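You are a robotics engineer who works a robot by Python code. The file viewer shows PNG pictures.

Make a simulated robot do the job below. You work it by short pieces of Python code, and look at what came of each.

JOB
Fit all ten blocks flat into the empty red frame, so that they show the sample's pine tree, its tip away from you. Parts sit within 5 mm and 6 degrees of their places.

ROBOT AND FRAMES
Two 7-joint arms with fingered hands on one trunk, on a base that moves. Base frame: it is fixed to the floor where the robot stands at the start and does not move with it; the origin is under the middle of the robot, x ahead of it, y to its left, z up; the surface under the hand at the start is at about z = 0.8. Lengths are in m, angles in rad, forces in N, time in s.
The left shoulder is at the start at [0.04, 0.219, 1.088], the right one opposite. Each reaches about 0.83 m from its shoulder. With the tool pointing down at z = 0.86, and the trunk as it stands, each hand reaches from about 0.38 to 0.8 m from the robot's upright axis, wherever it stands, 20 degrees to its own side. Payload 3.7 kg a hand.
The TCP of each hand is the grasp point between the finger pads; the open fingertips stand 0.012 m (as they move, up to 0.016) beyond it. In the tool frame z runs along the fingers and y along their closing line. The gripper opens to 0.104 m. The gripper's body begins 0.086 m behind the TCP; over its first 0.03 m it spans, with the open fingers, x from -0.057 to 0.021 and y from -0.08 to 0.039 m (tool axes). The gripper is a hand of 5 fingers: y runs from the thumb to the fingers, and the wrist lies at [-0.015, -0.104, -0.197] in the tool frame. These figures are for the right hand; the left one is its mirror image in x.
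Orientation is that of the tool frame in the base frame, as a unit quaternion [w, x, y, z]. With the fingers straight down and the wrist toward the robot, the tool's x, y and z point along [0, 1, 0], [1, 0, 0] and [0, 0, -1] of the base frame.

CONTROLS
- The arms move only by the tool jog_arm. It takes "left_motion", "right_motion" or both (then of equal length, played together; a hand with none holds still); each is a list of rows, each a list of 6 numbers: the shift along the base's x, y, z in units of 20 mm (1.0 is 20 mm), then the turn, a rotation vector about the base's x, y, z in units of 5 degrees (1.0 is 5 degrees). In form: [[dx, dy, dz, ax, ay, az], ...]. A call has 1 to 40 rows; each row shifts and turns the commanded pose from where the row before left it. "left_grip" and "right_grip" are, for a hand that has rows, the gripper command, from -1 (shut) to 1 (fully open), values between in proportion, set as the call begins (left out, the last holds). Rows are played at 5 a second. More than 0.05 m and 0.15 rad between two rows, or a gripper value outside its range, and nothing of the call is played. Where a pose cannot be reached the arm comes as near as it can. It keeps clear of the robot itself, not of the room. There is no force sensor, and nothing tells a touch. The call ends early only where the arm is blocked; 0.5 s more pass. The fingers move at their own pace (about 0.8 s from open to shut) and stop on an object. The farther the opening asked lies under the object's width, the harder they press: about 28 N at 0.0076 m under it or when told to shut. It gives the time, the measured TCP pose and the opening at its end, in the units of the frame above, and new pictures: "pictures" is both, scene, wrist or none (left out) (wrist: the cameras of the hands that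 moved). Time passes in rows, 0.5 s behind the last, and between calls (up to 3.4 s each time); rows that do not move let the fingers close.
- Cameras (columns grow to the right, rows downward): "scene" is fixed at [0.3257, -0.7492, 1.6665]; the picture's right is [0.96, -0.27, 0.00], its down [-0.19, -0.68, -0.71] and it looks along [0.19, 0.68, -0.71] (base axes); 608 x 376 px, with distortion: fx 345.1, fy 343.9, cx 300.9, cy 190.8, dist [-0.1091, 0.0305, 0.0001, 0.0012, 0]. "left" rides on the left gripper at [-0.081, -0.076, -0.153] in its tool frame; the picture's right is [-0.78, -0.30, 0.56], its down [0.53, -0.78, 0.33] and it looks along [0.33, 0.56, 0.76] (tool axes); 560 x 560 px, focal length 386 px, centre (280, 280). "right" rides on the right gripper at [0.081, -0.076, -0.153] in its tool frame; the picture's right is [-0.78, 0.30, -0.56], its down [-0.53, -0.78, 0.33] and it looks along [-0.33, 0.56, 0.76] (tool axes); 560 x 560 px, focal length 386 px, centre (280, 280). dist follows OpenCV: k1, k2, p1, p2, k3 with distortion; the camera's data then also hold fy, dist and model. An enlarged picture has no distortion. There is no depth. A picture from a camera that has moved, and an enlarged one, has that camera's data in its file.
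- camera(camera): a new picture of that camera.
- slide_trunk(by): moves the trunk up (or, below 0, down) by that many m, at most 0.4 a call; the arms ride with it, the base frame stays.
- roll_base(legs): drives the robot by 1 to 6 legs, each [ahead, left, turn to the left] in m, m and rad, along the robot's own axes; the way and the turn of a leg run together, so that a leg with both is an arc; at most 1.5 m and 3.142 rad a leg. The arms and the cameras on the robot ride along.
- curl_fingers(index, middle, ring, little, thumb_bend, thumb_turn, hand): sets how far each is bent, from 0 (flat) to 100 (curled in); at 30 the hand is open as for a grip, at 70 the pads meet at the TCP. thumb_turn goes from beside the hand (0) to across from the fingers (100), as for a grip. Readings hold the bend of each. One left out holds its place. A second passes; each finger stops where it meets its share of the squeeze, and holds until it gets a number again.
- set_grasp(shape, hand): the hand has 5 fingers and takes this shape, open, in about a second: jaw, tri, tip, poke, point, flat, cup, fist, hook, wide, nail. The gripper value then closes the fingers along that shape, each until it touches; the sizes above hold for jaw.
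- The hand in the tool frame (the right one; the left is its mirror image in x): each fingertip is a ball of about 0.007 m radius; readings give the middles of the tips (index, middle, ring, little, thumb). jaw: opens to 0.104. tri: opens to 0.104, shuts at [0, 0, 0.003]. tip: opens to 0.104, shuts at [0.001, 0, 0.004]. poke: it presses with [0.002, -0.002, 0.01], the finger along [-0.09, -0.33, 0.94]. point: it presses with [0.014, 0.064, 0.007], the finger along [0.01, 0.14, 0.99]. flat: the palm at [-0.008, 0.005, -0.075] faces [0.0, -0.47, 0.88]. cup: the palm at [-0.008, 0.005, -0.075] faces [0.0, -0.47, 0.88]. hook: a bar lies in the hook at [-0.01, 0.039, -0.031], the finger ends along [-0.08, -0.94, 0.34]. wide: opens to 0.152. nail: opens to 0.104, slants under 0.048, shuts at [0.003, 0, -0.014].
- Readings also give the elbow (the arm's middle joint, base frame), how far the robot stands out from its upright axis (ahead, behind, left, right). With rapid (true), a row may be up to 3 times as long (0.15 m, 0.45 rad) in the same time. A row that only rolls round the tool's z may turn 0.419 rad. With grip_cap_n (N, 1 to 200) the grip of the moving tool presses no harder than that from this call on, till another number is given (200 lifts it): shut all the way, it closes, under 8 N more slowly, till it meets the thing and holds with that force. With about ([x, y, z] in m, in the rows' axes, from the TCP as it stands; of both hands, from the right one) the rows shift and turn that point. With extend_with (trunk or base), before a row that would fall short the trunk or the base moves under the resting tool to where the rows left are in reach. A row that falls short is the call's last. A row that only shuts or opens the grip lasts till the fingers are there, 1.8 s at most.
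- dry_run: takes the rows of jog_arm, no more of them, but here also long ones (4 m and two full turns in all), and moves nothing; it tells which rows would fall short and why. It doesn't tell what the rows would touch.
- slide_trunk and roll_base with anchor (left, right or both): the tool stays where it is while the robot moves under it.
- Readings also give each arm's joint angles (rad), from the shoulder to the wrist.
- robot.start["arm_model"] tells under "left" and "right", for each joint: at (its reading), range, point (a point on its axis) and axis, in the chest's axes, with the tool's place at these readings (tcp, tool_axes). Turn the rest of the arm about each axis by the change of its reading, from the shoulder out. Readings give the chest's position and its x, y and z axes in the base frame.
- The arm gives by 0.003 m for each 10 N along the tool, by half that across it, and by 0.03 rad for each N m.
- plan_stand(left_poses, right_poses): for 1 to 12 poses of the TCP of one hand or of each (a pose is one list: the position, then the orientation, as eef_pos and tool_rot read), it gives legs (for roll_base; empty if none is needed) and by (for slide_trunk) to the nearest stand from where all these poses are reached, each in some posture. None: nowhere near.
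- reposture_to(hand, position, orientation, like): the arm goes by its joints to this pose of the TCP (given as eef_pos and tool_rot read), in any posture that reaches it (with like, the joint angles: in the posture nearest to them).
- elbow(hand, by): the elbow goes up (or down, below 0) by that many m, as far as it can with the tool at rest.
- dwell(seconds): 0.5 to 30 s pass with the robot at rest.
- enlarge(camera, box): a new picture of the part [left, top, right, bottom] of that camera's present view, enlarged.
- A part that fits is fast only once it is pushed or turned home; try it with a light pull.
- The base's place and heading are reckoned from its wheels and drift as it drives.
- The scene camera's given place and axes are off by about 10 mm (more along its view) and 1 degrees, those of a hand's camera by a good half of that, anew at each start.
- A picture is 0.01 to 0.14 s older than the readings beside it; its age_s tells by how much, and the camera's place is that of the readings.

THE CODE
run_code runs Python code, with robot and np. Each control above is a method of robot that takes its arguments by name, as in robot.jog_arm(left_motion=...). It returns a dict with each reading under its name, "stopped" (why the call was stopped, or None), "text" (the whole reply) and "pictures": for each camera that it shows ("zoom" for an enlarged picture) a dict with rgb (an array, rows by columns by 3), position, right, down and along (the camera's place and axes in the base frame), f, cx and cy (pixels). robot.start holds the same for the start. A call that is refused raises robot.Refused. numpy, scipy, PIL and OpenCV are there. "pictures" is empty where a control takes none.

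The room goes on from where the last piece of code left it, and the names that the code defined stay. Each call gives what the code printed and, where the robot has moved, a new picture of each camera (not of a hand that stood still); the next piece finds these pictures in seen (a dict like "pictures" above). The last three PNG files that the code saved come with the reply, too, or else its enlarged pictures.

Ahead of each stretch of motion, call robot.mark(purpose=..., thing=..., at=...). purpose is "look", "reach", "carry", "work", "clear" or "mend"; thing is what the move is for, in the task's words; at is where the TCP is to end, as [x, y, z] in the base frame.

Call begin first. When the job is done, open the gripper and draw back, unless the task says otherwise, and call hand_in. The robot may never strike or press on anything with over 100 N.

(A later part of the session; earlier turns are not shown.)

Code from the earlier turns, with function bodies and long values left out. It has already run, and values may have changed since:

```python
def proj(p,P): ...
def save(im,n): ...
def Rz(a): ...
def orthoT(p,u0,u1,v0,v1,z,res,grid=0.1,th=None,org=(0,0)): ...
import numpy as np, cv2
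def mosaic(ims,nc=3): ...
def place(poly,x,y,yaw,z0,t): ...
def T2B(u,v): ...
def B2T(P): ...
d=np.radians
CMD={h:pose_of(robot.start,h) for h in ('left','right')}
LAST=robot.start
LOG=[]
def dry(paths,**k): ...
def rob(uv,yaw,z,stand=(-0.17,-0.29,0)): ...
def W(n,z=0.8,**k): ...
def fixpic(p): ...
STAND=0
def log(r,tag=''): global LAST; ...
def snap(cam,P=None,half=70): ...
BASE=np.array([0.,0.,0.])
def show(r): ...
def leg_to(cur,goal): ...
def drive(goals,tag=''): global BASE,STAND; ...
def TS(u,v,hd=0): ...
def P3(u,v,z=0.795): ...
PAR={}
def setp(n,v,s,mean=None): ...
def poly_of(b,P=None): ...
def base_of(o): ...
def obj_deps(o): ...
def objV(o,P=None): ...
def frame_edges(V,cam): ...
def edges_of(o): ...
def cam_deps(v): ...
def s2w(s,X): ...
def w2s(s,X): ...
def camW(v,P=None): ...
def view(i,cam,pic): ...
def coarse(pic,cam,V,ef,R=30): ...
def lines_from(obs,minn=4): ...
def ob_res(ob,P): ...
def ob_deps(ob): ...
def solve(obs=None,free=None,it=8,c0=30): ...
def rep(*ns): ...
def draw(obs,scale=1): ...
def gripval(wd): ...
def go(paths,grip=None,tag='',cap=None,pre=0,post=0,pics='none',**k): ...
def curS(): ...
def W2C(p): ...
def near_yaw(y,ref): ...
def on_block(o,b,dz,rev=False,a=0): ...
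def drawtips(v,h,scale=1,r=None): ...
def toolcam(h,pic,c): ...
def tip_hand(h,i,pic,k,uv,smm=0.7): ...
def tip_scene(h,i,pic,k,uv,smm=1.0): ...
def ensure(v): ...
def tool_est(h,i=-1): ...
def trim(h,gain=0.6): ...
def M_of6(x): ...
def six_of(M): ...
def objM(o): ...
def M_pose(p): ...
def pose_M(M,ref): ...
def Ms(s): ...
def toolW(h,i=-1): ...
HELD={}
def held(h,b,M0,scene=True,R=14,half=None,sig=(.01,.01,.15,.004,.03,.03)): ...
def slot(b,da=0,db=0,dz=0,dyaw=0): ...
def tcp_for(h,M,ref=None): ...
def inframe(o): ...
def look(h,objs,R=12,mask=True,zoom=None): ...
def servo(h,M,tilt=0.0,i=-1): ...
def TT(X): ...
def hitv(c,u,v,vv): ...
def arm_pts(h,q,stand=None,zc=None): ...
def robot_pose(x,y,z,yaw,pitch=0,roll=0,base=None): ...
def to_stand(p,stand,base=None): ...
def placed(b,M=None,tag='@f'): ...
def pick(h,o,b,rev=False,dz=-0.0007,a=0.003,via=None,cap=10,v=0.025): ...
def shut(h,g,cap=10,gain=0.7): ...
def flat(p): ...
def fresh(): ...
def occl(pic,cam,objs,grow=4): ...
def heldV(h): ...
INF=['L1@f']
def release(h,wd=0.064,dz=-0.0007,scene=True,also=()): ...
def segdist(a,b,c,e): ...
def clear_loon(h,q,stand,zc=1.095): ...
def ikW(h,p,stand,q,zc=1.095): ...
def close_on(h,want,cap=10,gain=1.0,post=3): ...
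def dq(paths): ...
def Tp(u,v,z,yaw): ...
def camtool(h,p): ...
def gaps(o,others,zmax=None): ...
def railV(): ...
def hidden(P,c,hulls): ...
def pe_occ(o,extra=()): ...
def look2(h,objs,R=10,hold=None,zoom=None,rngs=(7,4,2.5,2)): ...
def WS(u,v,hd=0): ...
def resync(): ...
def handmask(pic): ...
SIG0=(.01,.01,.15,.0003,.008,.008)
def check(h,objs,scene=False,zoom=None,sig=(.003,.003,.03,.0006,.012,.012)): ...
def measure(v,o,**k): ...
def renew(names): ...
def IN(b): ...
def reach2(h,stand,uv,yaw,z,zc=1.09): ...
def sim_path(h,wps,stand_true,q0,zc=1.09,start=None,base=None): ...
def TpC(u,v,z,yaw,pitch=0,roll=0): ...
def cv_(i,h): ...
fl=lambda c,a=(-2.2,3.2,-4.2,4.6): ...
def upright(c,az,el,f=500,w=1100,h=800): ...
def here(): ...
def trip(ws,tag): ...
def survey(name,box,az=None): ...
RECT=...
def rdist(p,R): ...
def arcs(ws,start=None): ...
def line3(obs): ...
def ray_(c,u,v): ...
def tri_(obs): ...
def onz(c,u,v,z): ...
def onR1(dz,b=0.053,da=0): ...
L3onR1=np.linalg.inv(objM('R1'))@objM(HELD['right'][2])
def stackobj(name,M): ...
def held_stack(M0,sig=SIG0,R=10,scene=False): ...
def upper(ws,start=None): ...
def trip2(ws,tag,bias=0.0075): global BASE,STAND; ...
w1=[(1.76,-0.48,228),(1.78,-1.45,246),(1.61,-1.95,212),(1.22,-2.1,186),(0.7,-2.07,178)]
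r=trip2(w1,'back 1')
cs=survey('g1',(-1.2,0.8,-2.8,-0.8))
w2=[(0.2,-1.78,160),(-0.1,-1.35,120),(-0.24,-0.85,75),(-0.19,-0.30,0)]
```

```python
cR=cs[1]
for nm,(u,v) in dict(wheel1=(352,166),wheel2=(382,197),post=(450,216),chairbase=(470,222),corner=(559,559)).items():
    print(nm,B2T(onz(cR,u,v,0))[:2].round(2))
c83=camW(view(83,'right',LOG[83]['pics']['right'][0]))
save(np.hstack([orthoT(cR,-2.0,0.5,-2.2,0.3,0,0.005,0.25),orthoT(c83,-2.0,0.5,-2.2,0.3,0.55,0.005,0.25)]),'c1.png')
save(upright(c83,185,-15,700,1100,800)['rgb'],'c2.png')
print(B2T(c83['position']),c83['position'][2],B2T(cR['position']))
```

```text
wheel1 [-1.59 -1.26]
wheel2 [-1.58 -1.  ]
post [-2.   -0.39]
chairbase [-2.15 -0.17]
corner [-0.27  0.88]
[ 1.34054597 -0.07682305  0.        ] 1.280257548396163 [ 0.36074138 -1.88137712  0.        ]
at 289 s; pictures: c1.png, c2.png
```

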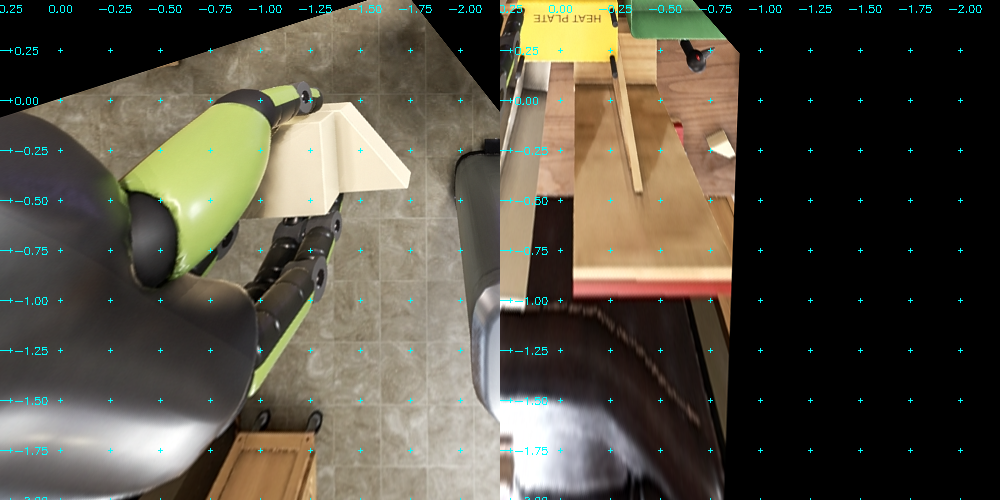

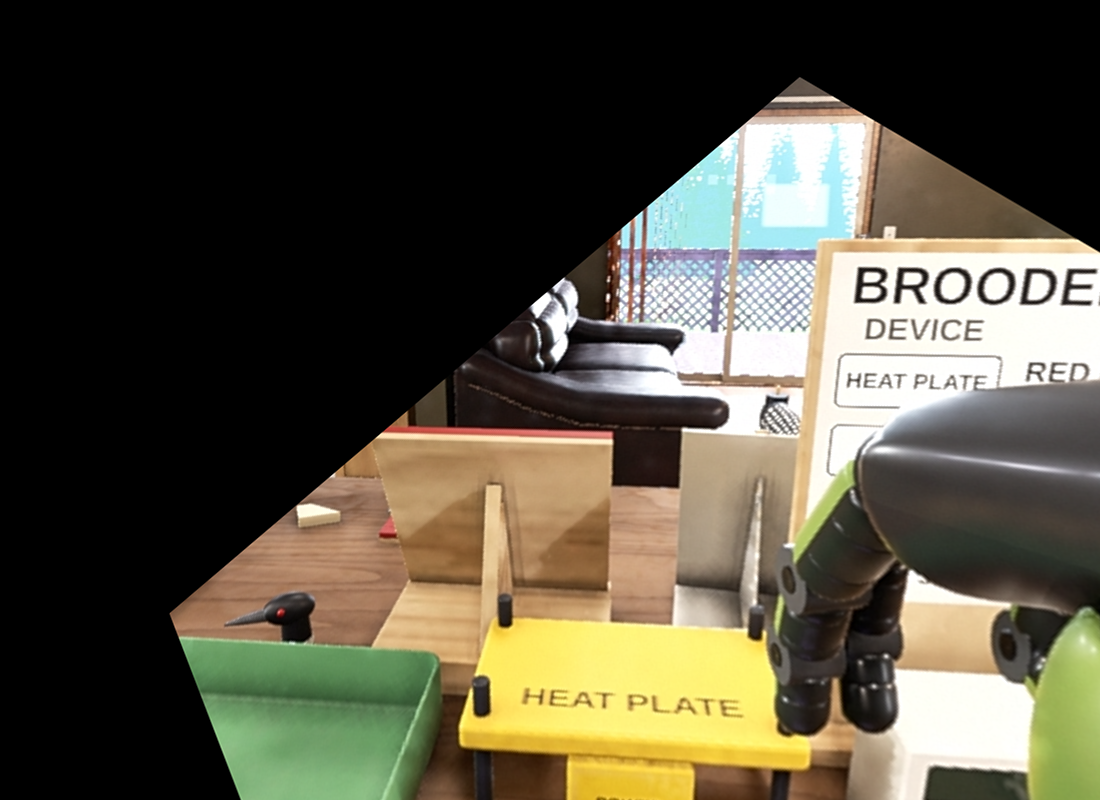

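```python
RECT['sofa']=(-2.8,-0.98,-0.8,0.25); RECT['bin']=(-0.7,-0.2,-2.45,-1.97)
w2=[(0.36,-1.94,160),(0.11,-1.72,140),(-0.25,-1.15,100),(-0.30,-0.70,55),(-0.21,-0.31,0)]
arcs(w2); upper(w2)
# mat edge
cur=np.array(here()); cur[2]=d(cur[2])
for w in w2:
    g=np.array([w[0],w[1],d(w[2])]); L=leg_to(cur,g); p=cur.copy(); best=9
    for k in range(60):
        p[:2]+=(Rz(p[2]+L[2]/120)@[L[0]/60,L[1]/60,0])[:2]; p[2]+=L[2]/60
        best=min(best,(p[:2]-[-0.23,0.1])@[0.625,-0.78]-0.28)
    cur=g; print(w,round(best,2))
st=TS(-0.21,-0.31,0)
for h,b,da,bb in [('right','R1',0,0.0375),('right','L3',-0.024,-0.015),('right','R3',-0.024,0.015),('left','S',-0.03,0),('left','S',0,0)]:
    M=slot(b,da,0,0.017); p=np.r_[(M@[0,bb,0,1])[:3],PAR['oF'][2],0,0]
    q,e,pts=ikW(h,p,st,LAST[h+'_joint angles'],1.087); print(h,b,(Rz(-st[2])@(p[:3]-[st[0],st[1],0])).round(3),q.round(2),round(e,4),pts[3].round(2))
p=on_block('R3',0.015,0); q,e,pts=ikW('right',p,st,LAST['right_joint angles'],1.087); print((Rz(-st[2])@(p[:3]-[st[0],st[1],0])).round(3),q.round(2),round(e,4))
```

```text
(0.36, -1.94, 160) [ 0.36 -0.06 -0.32] {'bench': 0.23, 'grey': 0.17}
(0.11, -1.72, 140) [ 0.33 -0.07 -0.35] {'bench': 0.18, 'grey': 0.21, 'bin': 0.12}
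(-0.25, -1.15, 100) [ 0.69  0.03 -0.7 ] {'bench': 0.18, 'bin': 0.11}
(-0.3, -0.7, 55) [ 0.44  0.15 -0.79] {'table': 0.16}
(-0.21, -0.31, 0) [ 0.27  0.32 -0.96] {'table': 0.06}
(0.36, -1.94, 160) {('Le', 'chair'): 0.22, ('Re', 'cloth'): 0.26}
(0.11, -1.72, 140) {('Re', 'cloth'): 0.27}
(-0.25, -1.15, 100) {('Re', 'cloth'): 0.32}
(-0.3, -0.7, 55) {}
(-0.21, -0.31, 0) {}
(0.36, -1.94, 160) 1.68
(0.11, -1.72, 140) 1.35
(-0.25, -1.15, 100) 0.68
(-0.3, -0.7, 55) 0.3
(-0.21, -0.31, 0) 0.05
right R1 [ 0.568 -0.044  0.827] [ 1.67  0.36 -1.92  1.58  0.99 -1.1   1.47] 0.0 [ 0.34 -0.31  0.03]
right L3 [0.446 0.101 0.827] [ 1.72 -0.04 -1.92  1.7   1.02 -1.35  1.89] 0.0001 [ 0.35 -0.19  0.04]
right R3 [ 0.445 -0.066  0.827] [ 1.72  0.51 -1.96  2.11  0.85 -1.31  1.79] 0.0 [ 0.32 -0.36  0.04]
left S [0.39  0.017 0.827] [ 1.84  0.27 -2.06  2.19  0.92 -1.35  2.08] 0.0 [0.34 0.29 0.07]
left S [0.42  0.017 0.827] [ 1.83  0.29 -2.05  2.1   0.93 -1.29  1.99] 0.0 [0.34 0.29 0.07]
[ 0.546 -0.245  0.819] [ 1.65  0.98 -1.9   1.7   1.34 -0.68  0.39] 0.0002
at 289 s; pictures: none, as the robot has not moved
```

```python
r=trip2(w2,'back 2')
```

```text
t 353.4 stopped None base [-0.1034, -0.4814, 0.469] chest z 1.086
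  left [ 0.1567 -0.0689  1.1493] [26.9 14.8 -0.2] err mm [-1.   0.3 -0.5] deg [ 0.17  0.01 -0.12] w 0.0402 elbow [-0.2178, 0.0216, 1.2049] q [2.52, 1.14, -1.77, 2.15, 1.5, -1.43, 1.01]
  right [ 0.3827 -0.5124  1.1193] [32.1 -0.   0. ] err mm [-1.5  2.2 -0.7] deg [ 0.23 -0.    0.  ] w 0.0424 elbow [0.2623, -0.8447, 1.1965] q [2.3, 1.09, -1.61, 1.99, 1.65, -1.55, 0.83]
landing error [0.0085 0.0088 0.0159]
s [ 0.071  0.113 -0.104] now at [-0.199 -0.306  0.909] [0.0009, 0.0008, 1.0] [0.487, 0.388, 0.568, 0.557]
at 353 s; pictures: scene, right, left
```

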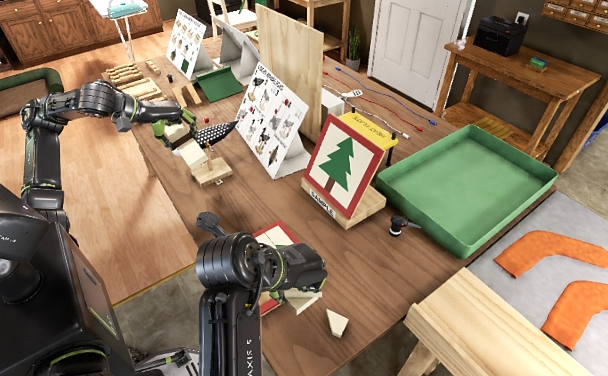

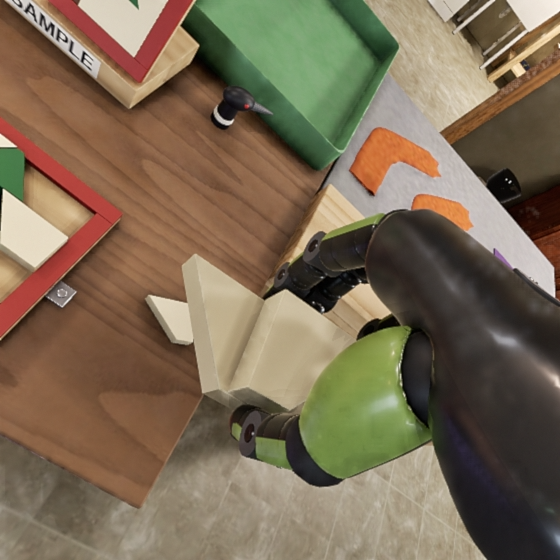

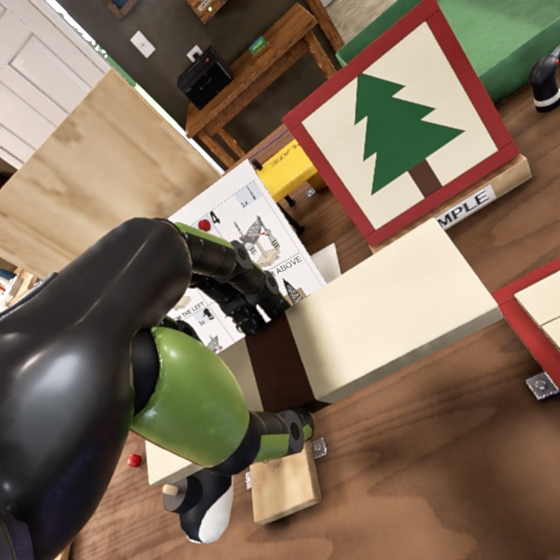

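```python
resync()
cR=camW(view(-1,'right',snap('right'))); cL=camW(view(-1,'left',snap('left')))
zt=PAR['zt'][0]+0.017
print(PAR['fd'],PAR['ht'],PAR['zt'])
pr_=onz(cR,122,214,zt); pl_=onz(cL,493,294,zt)
F=PAR['oF']; wo=PAR['fd'][:2]/2+PAR['fd'][2]
tr_=Rz(F[2])@[wo[0],-wo[1],0]+[F[0],F[1],zt]; tl_=Rz(F[2])@[wo[0],wo[1],0]+[F[0],F[1],zt]
print(B2T(pr_),B2T(tr_),B2T(pl_),B2T(tl_))
```

```text
[0.20083148 0.20086785 0.02147003 0.00812345 0.01699069] [0.04911257 0.0171464 ] [0.80217643]
[ 0.41289084 -0.41310422  0.        ] [ 0.40556367 -0.41535738  0.        ] [ 0.41011596 -0.17450358  0.        ] [ 0.40644627 -0.17155107  0.        ]
at 353 s; pictures: none, as the robot has not moved
```

```python
STACK=[True]
def heldVs(h):
    out=[heldV(h)]
    if h=='right' and STACK[0] and HELD[h][0]=='R1':
        V=place(poly_of('L3'),0,0,0,0,PAR['ht'][1]); M=toolW(h)@HELD[h][1]@L3onR1; out.append(V@M[:3,:3].T+M[:3,3])
    return out
def look2(h,objs,R=10,hold=None,zoom=None,rngs=(7,4,2.5,2),extra=()):
    pic=snap(h) if zoom is None else snap(h,*zoom)
    handmask(pic); v=view(-1,h,pic); cam=camW(v); m0=pic['mask'].copy()
    if hold: m0|=occl(pic,cam,heldVs(hold))
    if extra: m0|=occl(pic,cam,[objV(k) for k in extra])
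    out=[]
    for o in objs:
        pic['mask']=m0|occl(pic,cam,[objV(k) for k in INF],2) if o=='F' else m0
        out.append(measure(v,o,R=R,ef=pe_occ(o) if '@f' in o else None,rngs=rngs))
    pic['mask']=m0
    return out
L3onR1=M_of6([0.0005,0.0534,d(0.5),PAR['ht'][1],0,0])
s=PAR['s%d'%STAND]; s[:2]+=((tr_-pr_)+(tl_-pl_))[:2]/2
print(INF)
ob=look2('right',['F','R3','R2@f2','T@f2'],hold='right',R=8)+look2('left',['F','L1@f2'],hold='left',R=8)
ob=[o for o in ob if o]
solve(it=6,c0=12); rep('s%d'%STAND,'oF','oR3'); print(here())
for k in INF: inframe(k)
save(mosaic(draw(ob,1.4)),'c1.png')
```

```text
['L1@f2', 'L2@f2', 'T@f2', 'R2@f2', 'G2@f2', 'G3@f']
right 96 F shift [ 0. -2.] lines 4 inl 1.00
right 96 R3 shift [ 1. -4.] lines 3 inl 1.00
right 96 R2@f2 shift [ 1. -3.] lines 4 inl 1.00
right 96 T@f2 shift [ 0. -1.] lines 2 inl 1.00
left 96 F shift [-4.  1.] lines 2 inl 1.00
left 96 L1@f2 shift [-3.  0.] lines 2 inl 1.00
solve: res 1772 median 0.46 >4: 0.02
s15 [  66.2  112.7 -114.8] +- [1.2 1.1 2.2]
oF [ 367.2 -178.1  345.4] +- [0.3 0.3 0.8]
oR3 [ 516.5 -417.1  803.2] +- [0.4 0.3 2.3]
[-0.20707014 -0.30098743  0.29416166]
L1@f2 off centred place: da 1.9 db 0.5 dz 0.0 mm, yaw 0.06, tilt 0.00 0.00
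L2@f2 off centred place: da 0.1 db -0.7 dz 0.0 mm, yaw 0.49, tilt 0.00 0.00
T@f2 off centred place: da 3.0 db -0.3 dz 0.0 mm, yaw 0.91, tilt 0.00 0.00
R2@f2 off centred place: da 0.3 db -1.4 dz 0.0 mm, yaw -0.81, tilt 0.00 0.00
G2@f2 off centred place: da -1.5 db 1.1 dz 0.0 mm, yaw 0.37, tilt 0.00 0.00
G3@f off centred place: da -24.2 db -0.7 dz 0.0 mm, yaw -0.02, tilt 0.00 0.00
at 353 s; pictures: c1.png
```

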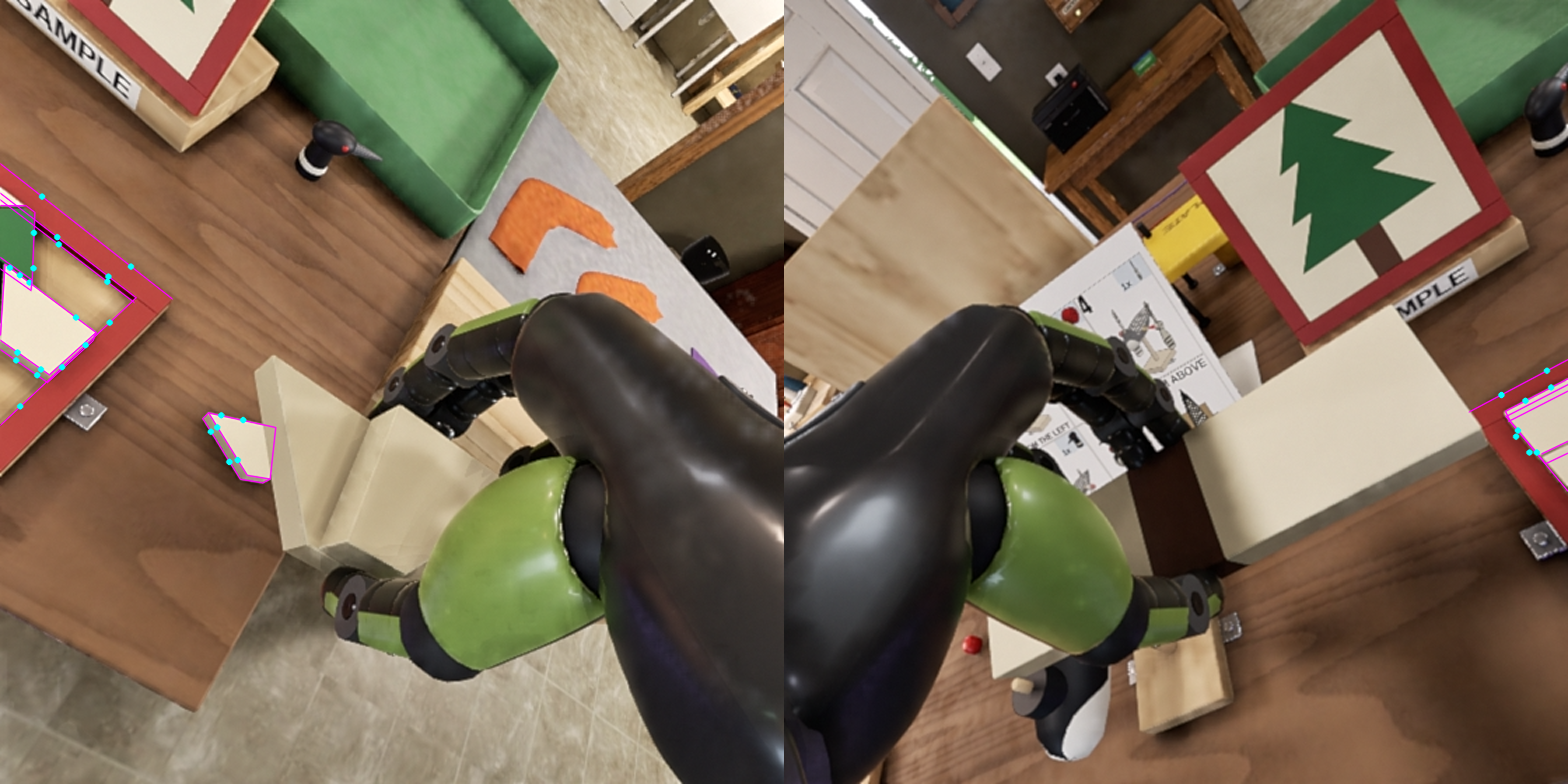

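```python
ob=held_stack(toolW('right')@HELD['right'][1])
t=tcp_for('right',slot('R1',0.002,-0.0025,0.026)); t[4:]=0
ab=t.copy(); ab[2]+=0.05
print(dq({'right':[ab,t]}))
tf=tcp_for('right',slot('R1',0.001,-0.001,0.0125))
robot.mark(purpose='carry',thing='cream block of the first row, right, into the frame',at=[float(x) for x in tf[:3]])
r=go({'right':[ab,t]},tag='over R1 place',v=0.03,blend=0.04)
snap('right')
ob=look2('right',['F','R2@f2','T@f2','G2@f2','L1@f2','L2@f2','G3@f'],hold='right',R=6); ob=[o for o in ob if o]
solve(it=5,c0=8)
ob+=held_stack(toolW('right')@HELD['right'][1],sig=(.003,.003,.03,.0006,.012,.012))
for k in INF: inframe(k)
inframe(HELD['right'][2]); gaps(HELD['right'][2],INF); print('tool err',((tool_est('right')-CMD['right'])*1000).round(1))
save(mosaic(draw(ob,1.4)),'c1.png')
```

```text
right 96 R1@h96 shift [ 2. -4.] lines 5 inl 1.00
right 96 L3@h96 shift [ 1. -4.] lines 6 inl 0.81
solve: res 22 median 0.32 >4: 0.00
in hand R1 a,b,z mm [ -1.4 -37.8 -16.1] yaw,rx,ry [-0.65 -0.16  0.01] sd [0.2 0.1 3.6 0.3 4.3 6.8]
L3 on R1 [ 0.6 53.6 17.3] [0.01 0.07 0.08]
every row is in reach right 
over R1 place 15 rows
t 357.3 stopped None base [-0.1034, -0.4813, 0.469] chest z 1.0847
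  left [ 0.1565 -0.0675  1.1497] [26.9 14.8 -0.2] err mm [-0.3  1.2  0.6] deg [-0.01 -0.04 -0.03] w 0.0401 elbow [-0.2184, 0.0218, 1.2068] q [2.53, 1.14, -1.77, 2.15, 1.51, -1.43, 1.01]
  right [ 0.4293 -0.2762  0.8534] [26.9 -0.1  0.1] err mm [0.2 0.9 0.9] deg [-0.11 -0.06  0.1 ] w 0.0421 elbow [0.3425, -0.6244, 1.1194] q [1.71, 0.42, -1.87, 1.62, 1.03, -1.13, 1.4]
right 97 F shift [-2. -2.] lines 2 inl 1.00
right 97 R2@f2 shift [-2. -2.] lines 4 inl 0.98
right 97 T@f2 shift [-1.  2.] lines 4 inl 0.94
right 97 G2@f2 shift [6. 0.] lines 3 inl 0.86
right 97 L1@f2 shift [-2. -2.] lines 2 inl 1.00
right 97 L2@f2 shift [ 0. -2.] lines 2 inl 1.00
no edges G3@f
solve: res 1828 median 0.47 >4: 0.03
right 97 R1@h97 shift [0. 1.] lines 5 inl 0.99
right 97 L3@h97 shift [ 1. -1.] lines 7 inl 0.84
solve: res 24 median 0.30 >4: 0.04
in hand R1 a,b,z mm [ -0.9 -38.1 -16.2] yaw,rx,ry [ 0.13 -0.01  0.21] sd [0.2 0.1 4.3 0.4 6.1 9. ]
L3 on R1 [ 1.  52.6 16.4] [-0.35 -1.26 -0.1 ]
L1@f2 off centred place: da 1.9 db 0.5 dz 0.0 mm, yaw 0.11, tilt 0.00 0.00
L2@f2 off centred place: da 0.0 db -0.6 dz 0.0 mm, yaw 0.55, tilt 0.00 0.00
T@f2 off centred place: da 2.1 db -0.9 dz 0.0 mm, yaw 1.25, tilt 0.00 0.00
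R2@f2 off centred place: da 0.3 db -1.1 dz 0.0 mm, yaw -1.02, tilt 0.00 0.00
G2@f2 off centred place: da -1.5 db -0.6 dz 0.0 mm, yaw 0.40, tilt 0.00 0.00
G3@f off centred place: da -24.2 db -0.7 dz 0.0 mm, yaw -0.02, tilt 0.00 0.00
R1@h97 off centred place: da 2.6 db -2.8 dz 27.4 mm, yaw 0.81, tilt 0.06 0.28
gaps R1@h97 {'L1@f2': 8.5, 'T@f2': 1.0, 'R2@f2': 1.6, 'far': -1.0, 'right': -1.3}
tool err [ 0.4  0.9  0.8 -1.1 -0.5  1.8]
at 357 s; pictures: scene, right, c1.png
```

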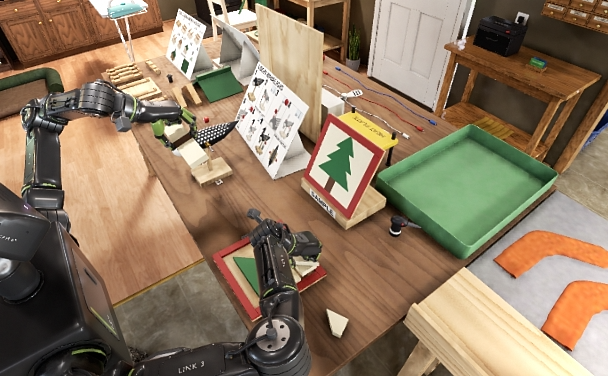

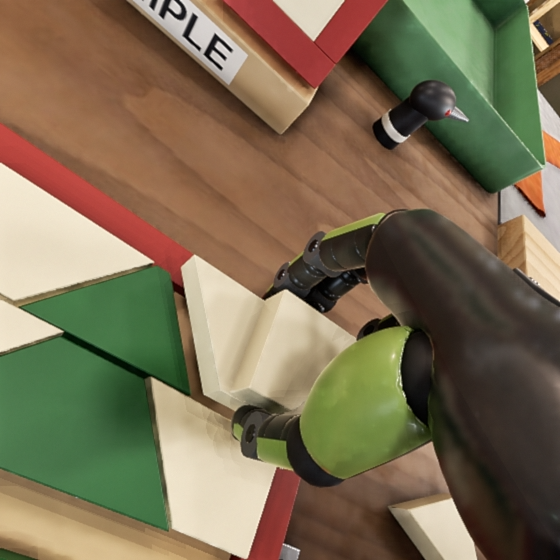

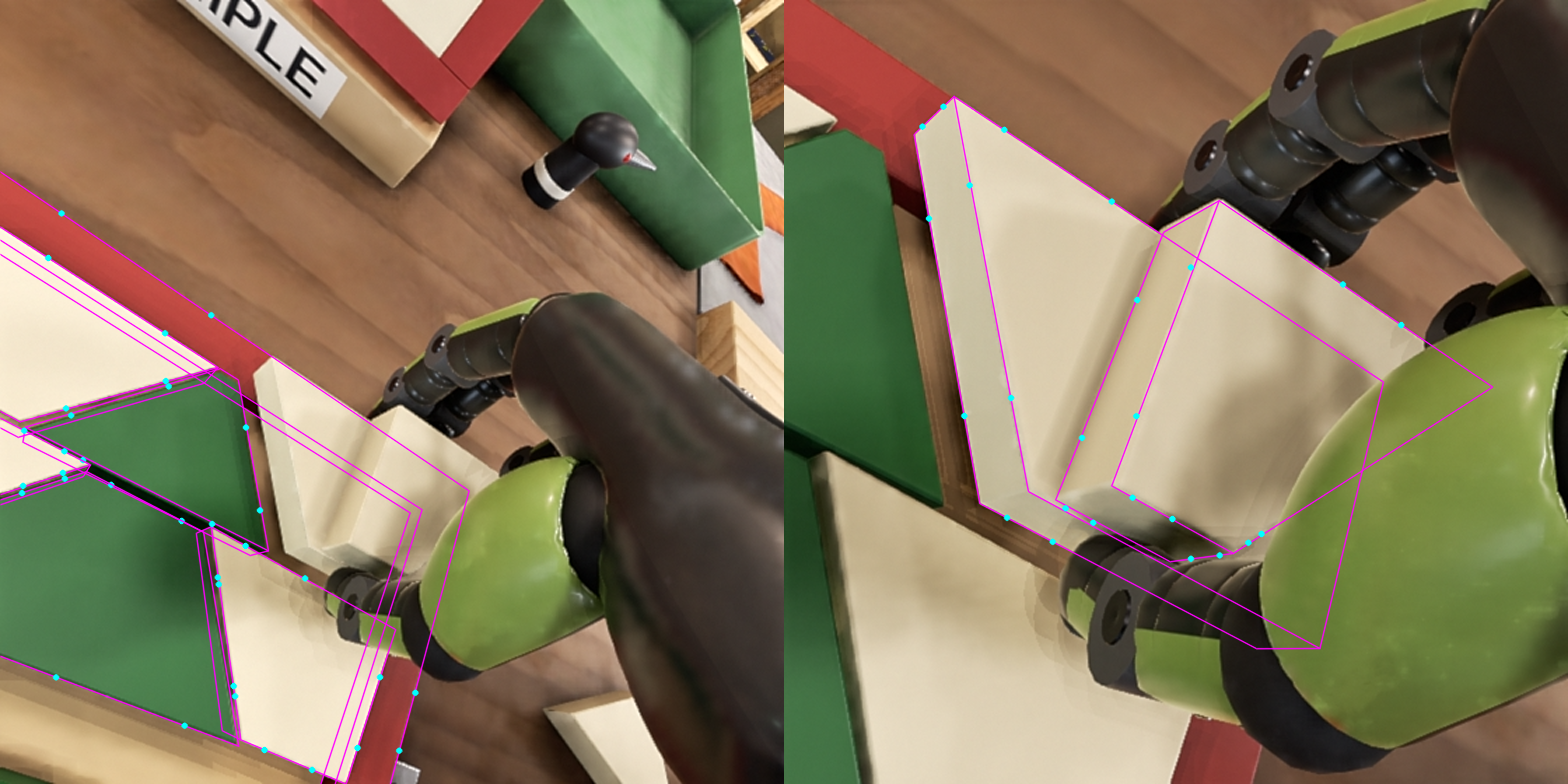

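```python
c=servo('right',slot('R1',0.003,-0.0033,0.0132)); print((c-CMD['right'])*1000)
m=c.copy(); m[2]+=0.007
r=go({'right':[m,c]},tag='lower R1',v=0.006,blend=0.003)
def check_stack(objs=('F','R2@f2','T@f2','G2@f2','L1@f2','L2@f2')):
    snap('right')
    ob=look2('right',objs,hold='right',R=6); ob=[o for o in ob if o]
    solve(it=5,c0=8)
    ob+=held_stack(toolW('right')@HELD['right'][1],sig=(.003,.003,.03,.0006,.012,.012),R=6)
    for k in INF: inframe(k)
    inframe(HELD['right'][2]); gaps(HELD['right'][2],INF); print('tool err',((tool_est('right')-CMD['right'])*1000).round(1))
    save(mosaic(draw(ob,1.4)),'c1.png'); return ob
ob=check_stack()
```

```text
[  0.51361672  -0.25442713 -14.21552868 -14.05730508  -0.
   0.        ]
lower R1 3 rows
t 358.3 stopped None base [-0.1034, -0.4813, 0.469] chest z 1.0838
  left [ 0.1566 -0.0675  1.1499] [26.9 14.8 -0.2] err mm [-0.2  1.2  0.8] deg [-0.01 -0.04 -0.03] w 0.0401 elbow [-0.216, 0.0205, 1.2043] q [2.53, 1.14, -1.77, 2.14, 1.51, -1.43, 1.01]
  right [ 0.4295 -0.2771  0.8398] [26.4 -0.2  0. ] err mm [-0.1  0.2  1.5] deg [ 0.19 -0.16  0.04] w 0.0422 elbow [0.3432, -0.6208, 1.1192] q [1.7, 0.41, -1.9, 1.62, 1.02, -1.12, 1.43]
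right 98 F shift [-1.  0.] lines 2 inl 0.99
right 98 R2@f2 shift [-1.  0.] lines 4 inl 1.00
right 98 T@f2 shift [-6.  0.] lines 3 inl 0.89
right 98 G2@f2 shift [-2.  0.] lines 4 inl 0.97
right 98 L1@f2 shift [-1.  0.] lines 2 inl 1.00
right 98 L2@f2 shift [0. 1.] lines 2 inl 0.97
solve: res 1886 median 0.47 >4: 0.03
right 98 R1@h98 shift [ 0. -1.] lines 5 inl 1.00
right 98 L3@h98 shift [-1. -1.] lines 7 inl 0.74
solve: res 24 median 0.40 >4: 0.00
in hand R1 a,b,z mm [ -1.2 -37.9 -16.2] yaw,rx,ry [-0.32  0.14  0.32] sd [0.2 0.1 4.3 0.4 6.1 9.1]
L3 on R1 [ 0.6 53.  16.6] [ 0.31 -0.9   0.31]
L1@f2 off centred place: da 1.9 db 0.6 dz 0.0 mm, yaw 0.09, tilt 0.00 0.00
L2@f2 off centred place: da 0.0 db -0.5 dz 0.0 mm, yaw 0.57, tilt 0.00 0.00
T@f2 off centred place: da 2.4 db -0.4 dz 0.0 mm, yaw 0.91, tilt 0.00 0.00
R2@f2 off centred place: da 0.3 db -1.3 dz 0.0 mm, yaw -0.99, tilt 0.00 0.00
G2@f2 off centred place: da -1.6 db -0.7 dz 0.0 mm, yaw 0.46, tilt 0.00 0.00
G3@f off centred place: da -24.2 db -0.7 dz 0.0 mm, yaw -0.02, tilt 0.00 0.00
R1@h98 off centred place: da 2.5 db -3.5 dz 13.8 mm, yaw -0.16, tilt 0.26 0.46
gaps R1@h98 {'L1@f2': 9.6, 'T@f2': 1.7, 'R2@f2': 1.8, 'far': -0.5, 'right': -1.6}
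tool err [-0.2  0.2  1.7  4.  -2.2  1.4]
at 358 s; pictures: scene, right, c1.png
```

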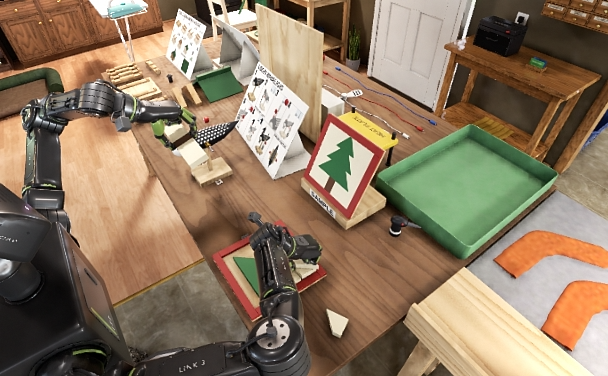

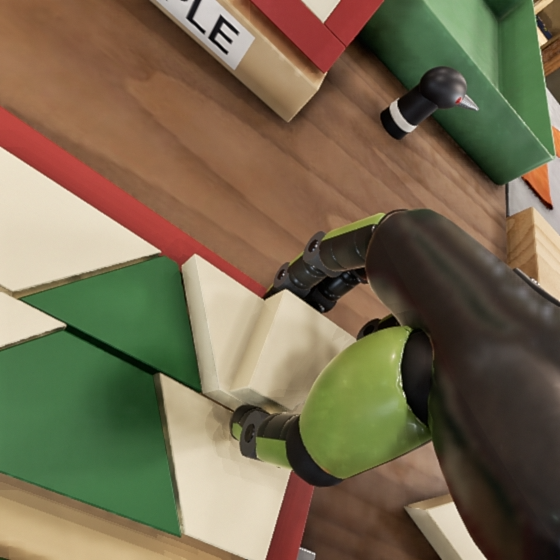

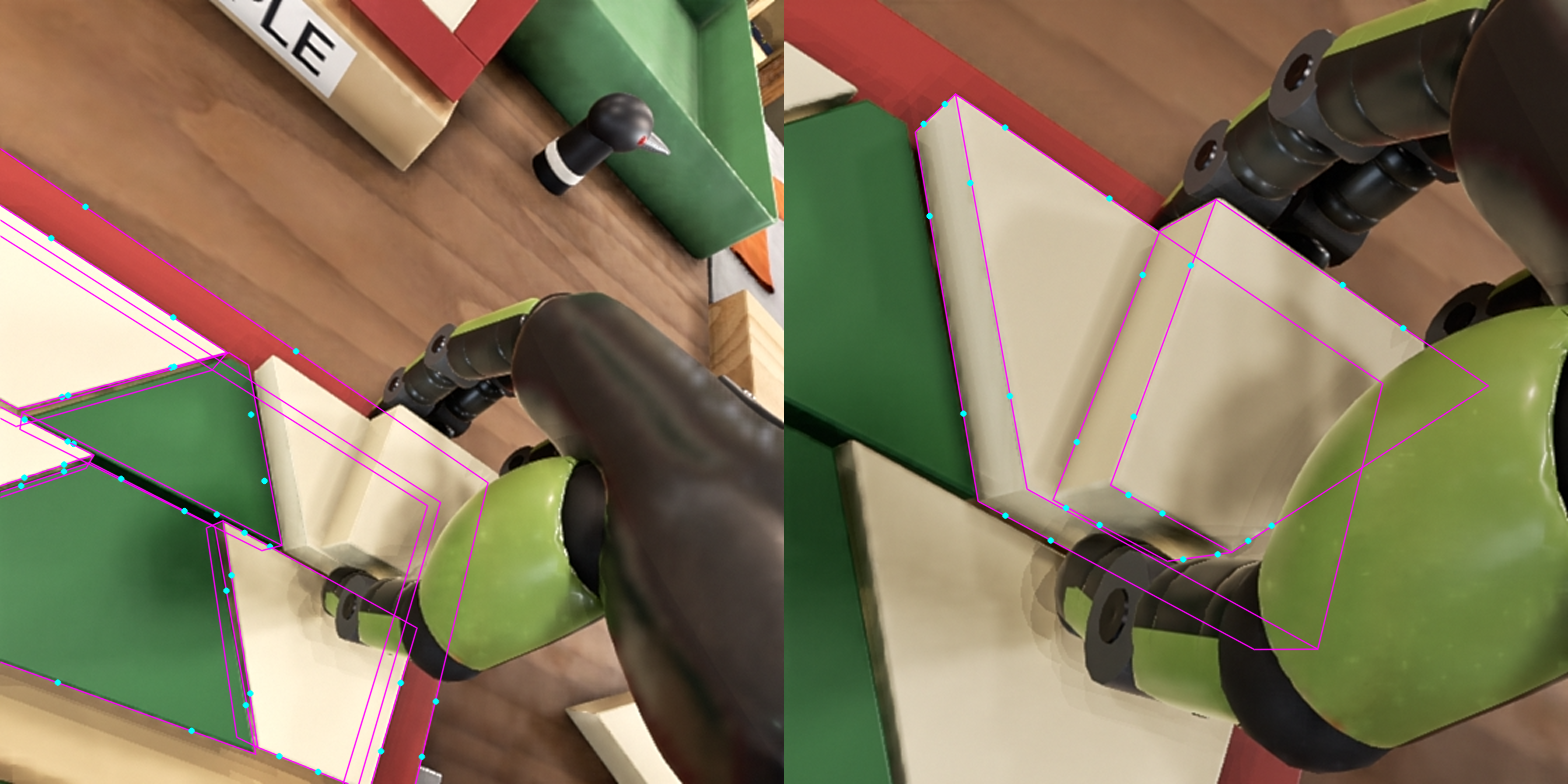

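```python
c=servo('right',slot('R1',0.0000,-0.0003,0.0126,d(-0.2))); print((c-CMD['right'])*1000)
r=go({'right':[c]},tag='slide R1',v=0.003)
renew(['T','R2','L1','G2'])
ob=check_stack(['F']+[o for o in INF if base_of(o)!='G3'])
```

```text
[-3.52020981  1.7851265  -1.1950461  -0.70404573 -0.          0.        ]
slide R1 2 rows
t 359.2 stopped None base [-0.1034, -0.4813, 0.469] chest z 1.0838
  left [ 0.1565 -0.0676  1.1498] [26.9 14.8 -0.2] err mm [-0.3  1.1  0.7] deg [-0.01 -0.04 -0.03] w 0.0401 elbow [-0.216, 0.0205, 1.2043] q [2.53, 1.14, -1.77, 2.14, 1.51, -1.43, 1.01]
  right [ 0.4261 -0.2754  0.8385] [26.4 -0.2  0. ] err mm [0.  0.2 1.4] deg [ 0.23 -0.16  0.04] w 0.0422 elbow [0.3432, -0.62, 1.1168] q [1.7, 0.41, -1.9, 1.62, 1.01, -1.12, 1.44]
right 99 F shift [0. 1.] lines 2 inl 0.99
right 99 L1@f3 shift [0. 1.] lines 2 inl 1.00
right 99 L2@f2 shift [2. 2.] lines 2 inl 1.00
right 99 T@f3 shift [-6.  2.] lines 2 inl 1.00
right 99 R2@f3 shift [-1.  3.] lines 4 inl 1.00
right 99 G2@f3 shift [1. 1.] lines 3 inl 0.87
solve: res 1940 median 0.47 >4: 0.03
right 99 R1@h99 shift [6. 3.] lines 5 inl 0.84
right 99 L3@h99 shift [-1. -1.] lines 7 inl 0.78
solve: res 24 median 0.67 >4: 0.00
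in hand R1 a,b,z mm [ -0.4 -40.  -16.8] yaw,rx,ry [-0.74 -1.04 -0.05] sd [0.3 0.1 5.4 0.5 7.3 9.6]
L3 on R1 [-0.5 54.8 18.3] [0.86 0.39 0.82]
L1@f3 off centred place: da 1.8 db 0.3 dz 0.0 mm, yaw 0.11, tilt 0.00 0.00
L2@f2 off centred place: da 0.1 db -0.6 dz 0.0 mm, yaw 0.62, tilt 0.00 0.00
T@f3 off centred place: da 0.9 db 1.0 dz 0.0 mm, yaw 0.13, tilt 0.00 0.00
R2@f3 off centred place: da 0.1 db -0.9 dz 0.0 mm, yaw -0.19, tilt 0.00 0.00
G2@f3 off centred place: da -0.9 db -1.8 dz 0.0 mm, yaw 0.32, tilt 0.00 0.00
G3@f off centred place: da -24.2 db -0.7 dz 0.0 mm, yaw -0.02, tilt 0.00 0.00
R1@h99 off centred place: da 1.7 db -3.4 dz 10.4 mm, yaw -0.62, tilt -1.03 -0.02
gaps R1@h99 {'L1@f3': 9.4, 'T@f3': 3.7, 'R2@f3': 1.2, 'G2@f3': 19.5, 'far': -0.1, 'right': -1.7}
tool err [-0.  -0.1  1.6  4.4 -2.6  0.5]
at 359 s; pictures: scene, right, c1.png
```

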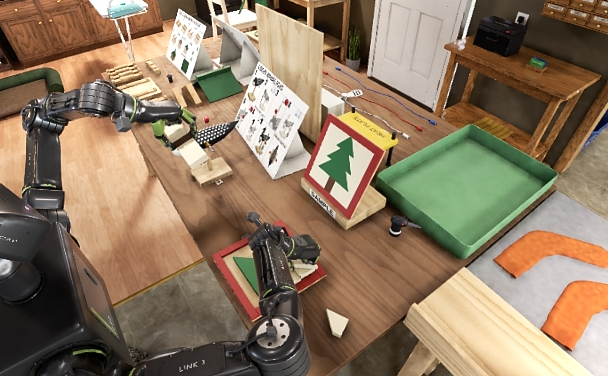

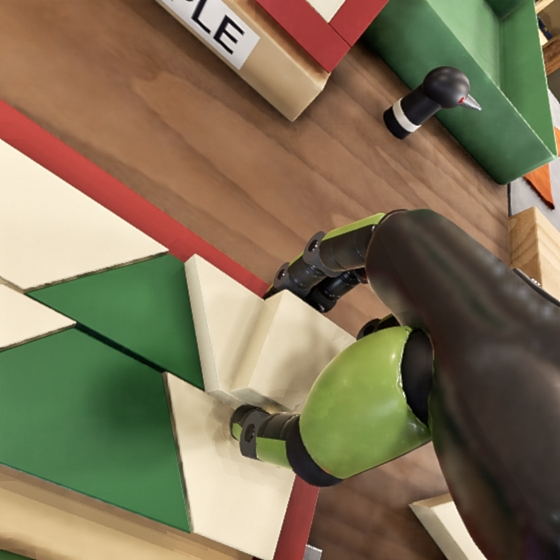

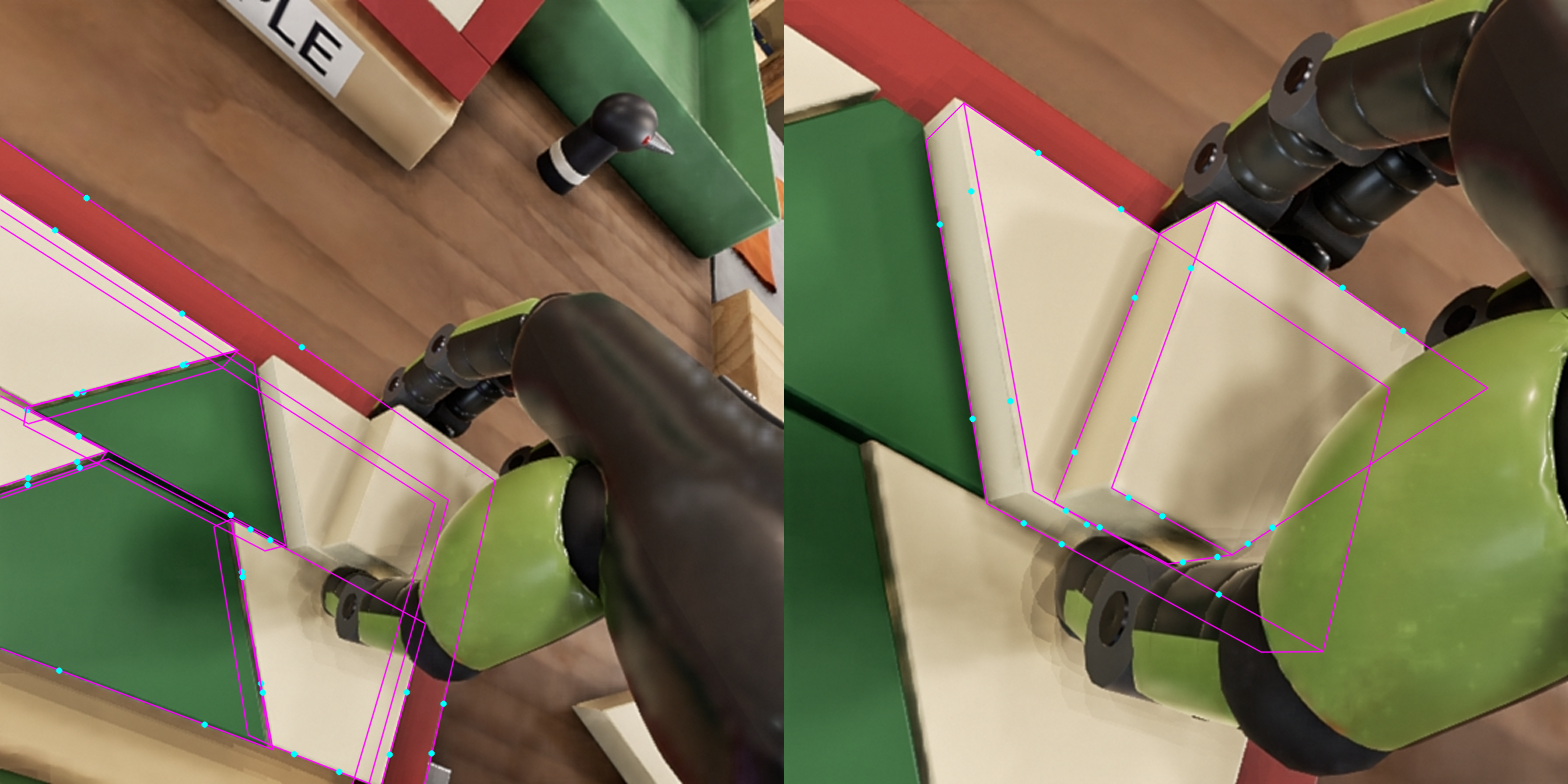

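```python
HELD['right']=('R1',np.linalg.inv(toolW('right',98))@objM('R1@h98'),'R1@h98')
setp('oR1@h99b',six_of(toolW('right')@HELD['right'][1]),SIG0); inframe('R1@h99b'); gaps('R1@h99b',INF)
c=CMD['right'].copy(); c[:3]+=Rz(c[3])@[0.0005,-0.0004,-0.0004]
r=go({'right':[c]},grip={'right':0.061},post=2,tag='release R1')
HELD.pop('right'); STACK[0]=False
o=placed('R1',slot('R1',0.0005,-0.0008)); INF.append(o)
i=len(LOG)-1; o3='L3@h%d'%i; setp('o'+o3,six_of(objM(o)@L3onR1),(.005,.005,.1,.0004,.01,.01))
snap('right')
c_=w2s(curS(),objV(o).mean(0))
ob=look2('right',[o3],zoom=(c_,135),R=12)+look2('right',[o],zoom=(c_,135),R=12,extra=[o3])
solve(ob,free=lambda n:n in('o'+o,'o'+o3),it=6)
inframe(o); print('L3 on R1',six_of(np.linalg.inv(objM(o))@objM(o3))*1000)
save(mosaic(draw(ob,1.4)+[cv2.resize(LOG[-1]['pics']['right'][-1]['rgb'],None,fx=1.4,fy=1.4)]),'c1.png')
```

```text
R1@h99b off centred place: da 0.6 db -1.2 dz 11.8 mm, yaw -0.20, tilt 0.12 0.36
gaps R1@h99b {'L1@f3': 7.9, 'T@f3': 1.4, 'R2@f3': 0.4, 'G2@f3': 17.1, 'far': 1.4, 'right': 0.6}
release R1 1 rows
t 360.6 stopped None base [-0.1034, -0.4813, 0.469] chest z 1.0838
  left [ 0.1565 -0.0676  1.1498] [26.9 14.8 -0.2] err mm [-0.3  1.1  0.7] deg [-0.01 -0.04 -0.03] w 0.0401 elbow [-0.216, 0.0205, 1.2043] q [2.53, 1.14, -1.77, 2.14, 1.51, -1.43, 1.01]
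  right [ 0.4276 -0.2741  0.8379] [26.4 -0.3 -0. ] err mm [0.9 1.6 1.2] deg [ 0.23 -0.26 -0.02] w 0.0622 elbow [0.3432, -0.62, 1.1168] q [1.7, 0.41, -1.9, 1.62, 1.01, -1.12, 1.44]
right 100 L3@h100 shift [2. 3.] lines 7 inl 0.84
right 100 R1@f shift [ 2. -5.] lines 3 inl 0.97
solve: res 20 median 0.47 >4: 0.05
R1@f off centred place: da 1.9 db -0.5 dz 0.0 mm, yaw 0.20, tilt 0.00 0.00
L3 on R1 [ -1.62269593  51.83135841  19.2843899   16.91798424 -12.93281505
   2.42548307]
at 361 s; pictures: scene, right
```

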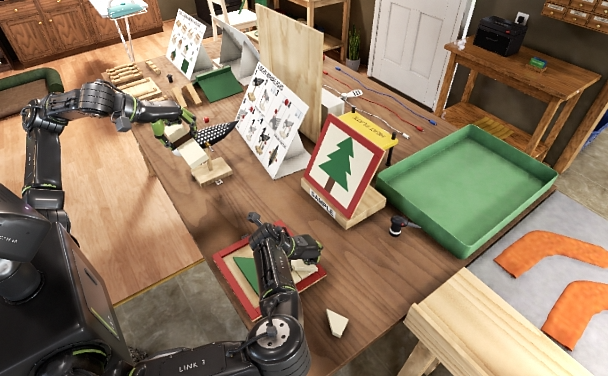

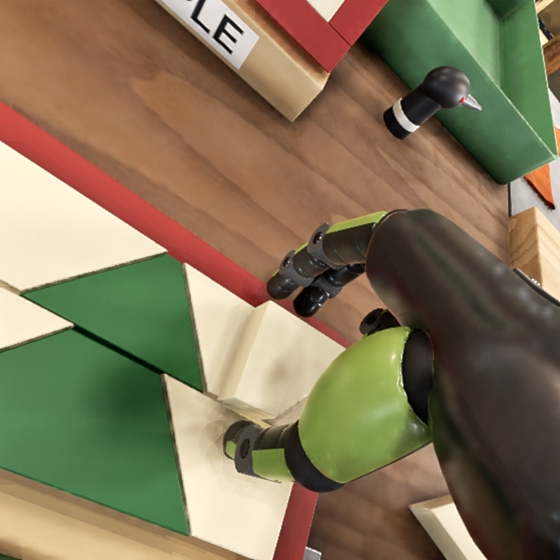

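```python
z=robot.enlarge(camera='right',box=[150,220,380,450])['pictures']['zoom']['rgb']
zs=snap('scene',objV(o).mean(0),24)['rgb']
save(mosaic(draw(ob[:1],1.4)+draw(ob[1:],1.4)),'c2.png'); save(np.hstack([cv2.resize(z,(752,752)),cv2.resize(zs,None,fx=2,fy=2)]),'c3.png')
```

```text
Traceback (most recent call last):
  File "code133", line 3, in <module>
    save(mosaic(draw(ob[:1],1.4)+draw(ob[1:],1.4)),'c2.png'); save(np.hstack([cv2.resize(z,(752,752)),cv2.resize(zs,None,fx=2,fy=2)]),'c3.png')
                                                                   ~~~~~~~~~^^^^^^^^^^^^^^^^^^^^^^^^^^^^^^^^^^^^^^^^^^^^^^^^^^^^^^^^^
ValueError: all the input array dimensions except for the concatenation axis must match exactly, but along dimension 0, the array at index 0 has size 752 and the array at index 1 has size 756
at 361 s; pictures: c2.png
```

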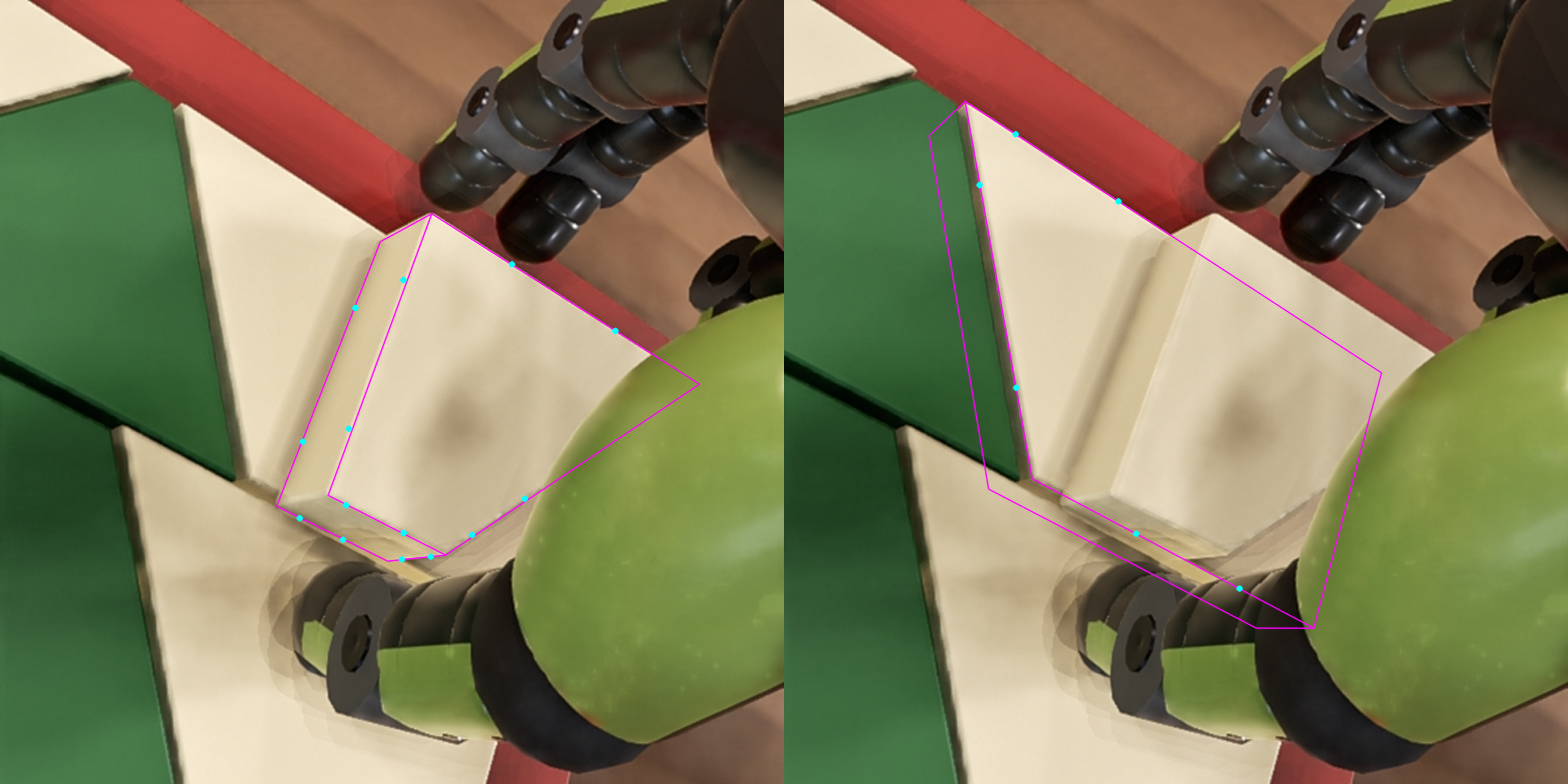

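```python
ps=LOG[-1]['pics']['scene'][-1]; cS=camW(view(-1,'scene',ps))
im=cv2.resize(ps['rgb'],None,fx=2,fy=2,interpolation=cv2.INTER_CUBIC); im2=im.copy()
for k in (o,o3,'R2@f3'):
    V=objV(k); n=len(V)//2; uv=(proj(cS,V)+0.5)*2-0.5
    for a in range(n):
        for s_,e_ in ((a,(a+1)%n),(a+n,(a+1)%n+n),(a,a+n)): cv2.line(im2,tuple(np.round(uv[s_]).astype(int)),tuple(np.round(uv[e_]).astype(int)),(255,0,255),1)
save(np.vstack([im,im2]),'c3.png')
setp('oL3@h100b',PAR['o'+o3],(.01,.01,.2,.01,.15,.15))
ob=look2('right',['L3@h100b'],zoom=(c_,135),R=4); solve(ob,free=lambda n:n=='oL3@h100b',it=8)
print(six_of(np.linalg.inv(objM(o))@objM('L3@h100b'))*1000, solve.sd['oL3@h100b']*1000)
```

```text
right 100 L3@h100b shift [-2. -1.] lines 7 inl 0.84
solve: res 14 median 0.40 >4: 0.07
[ -1.10941794  50.7554507   20.17316843  14.66904264 -47.4753642
  -4.08493076] [ 0.23147413  0.17629096  5.04325089  0.51661282  7.48176406 10.53211111]
at 361 s; pictures: c3.png
```

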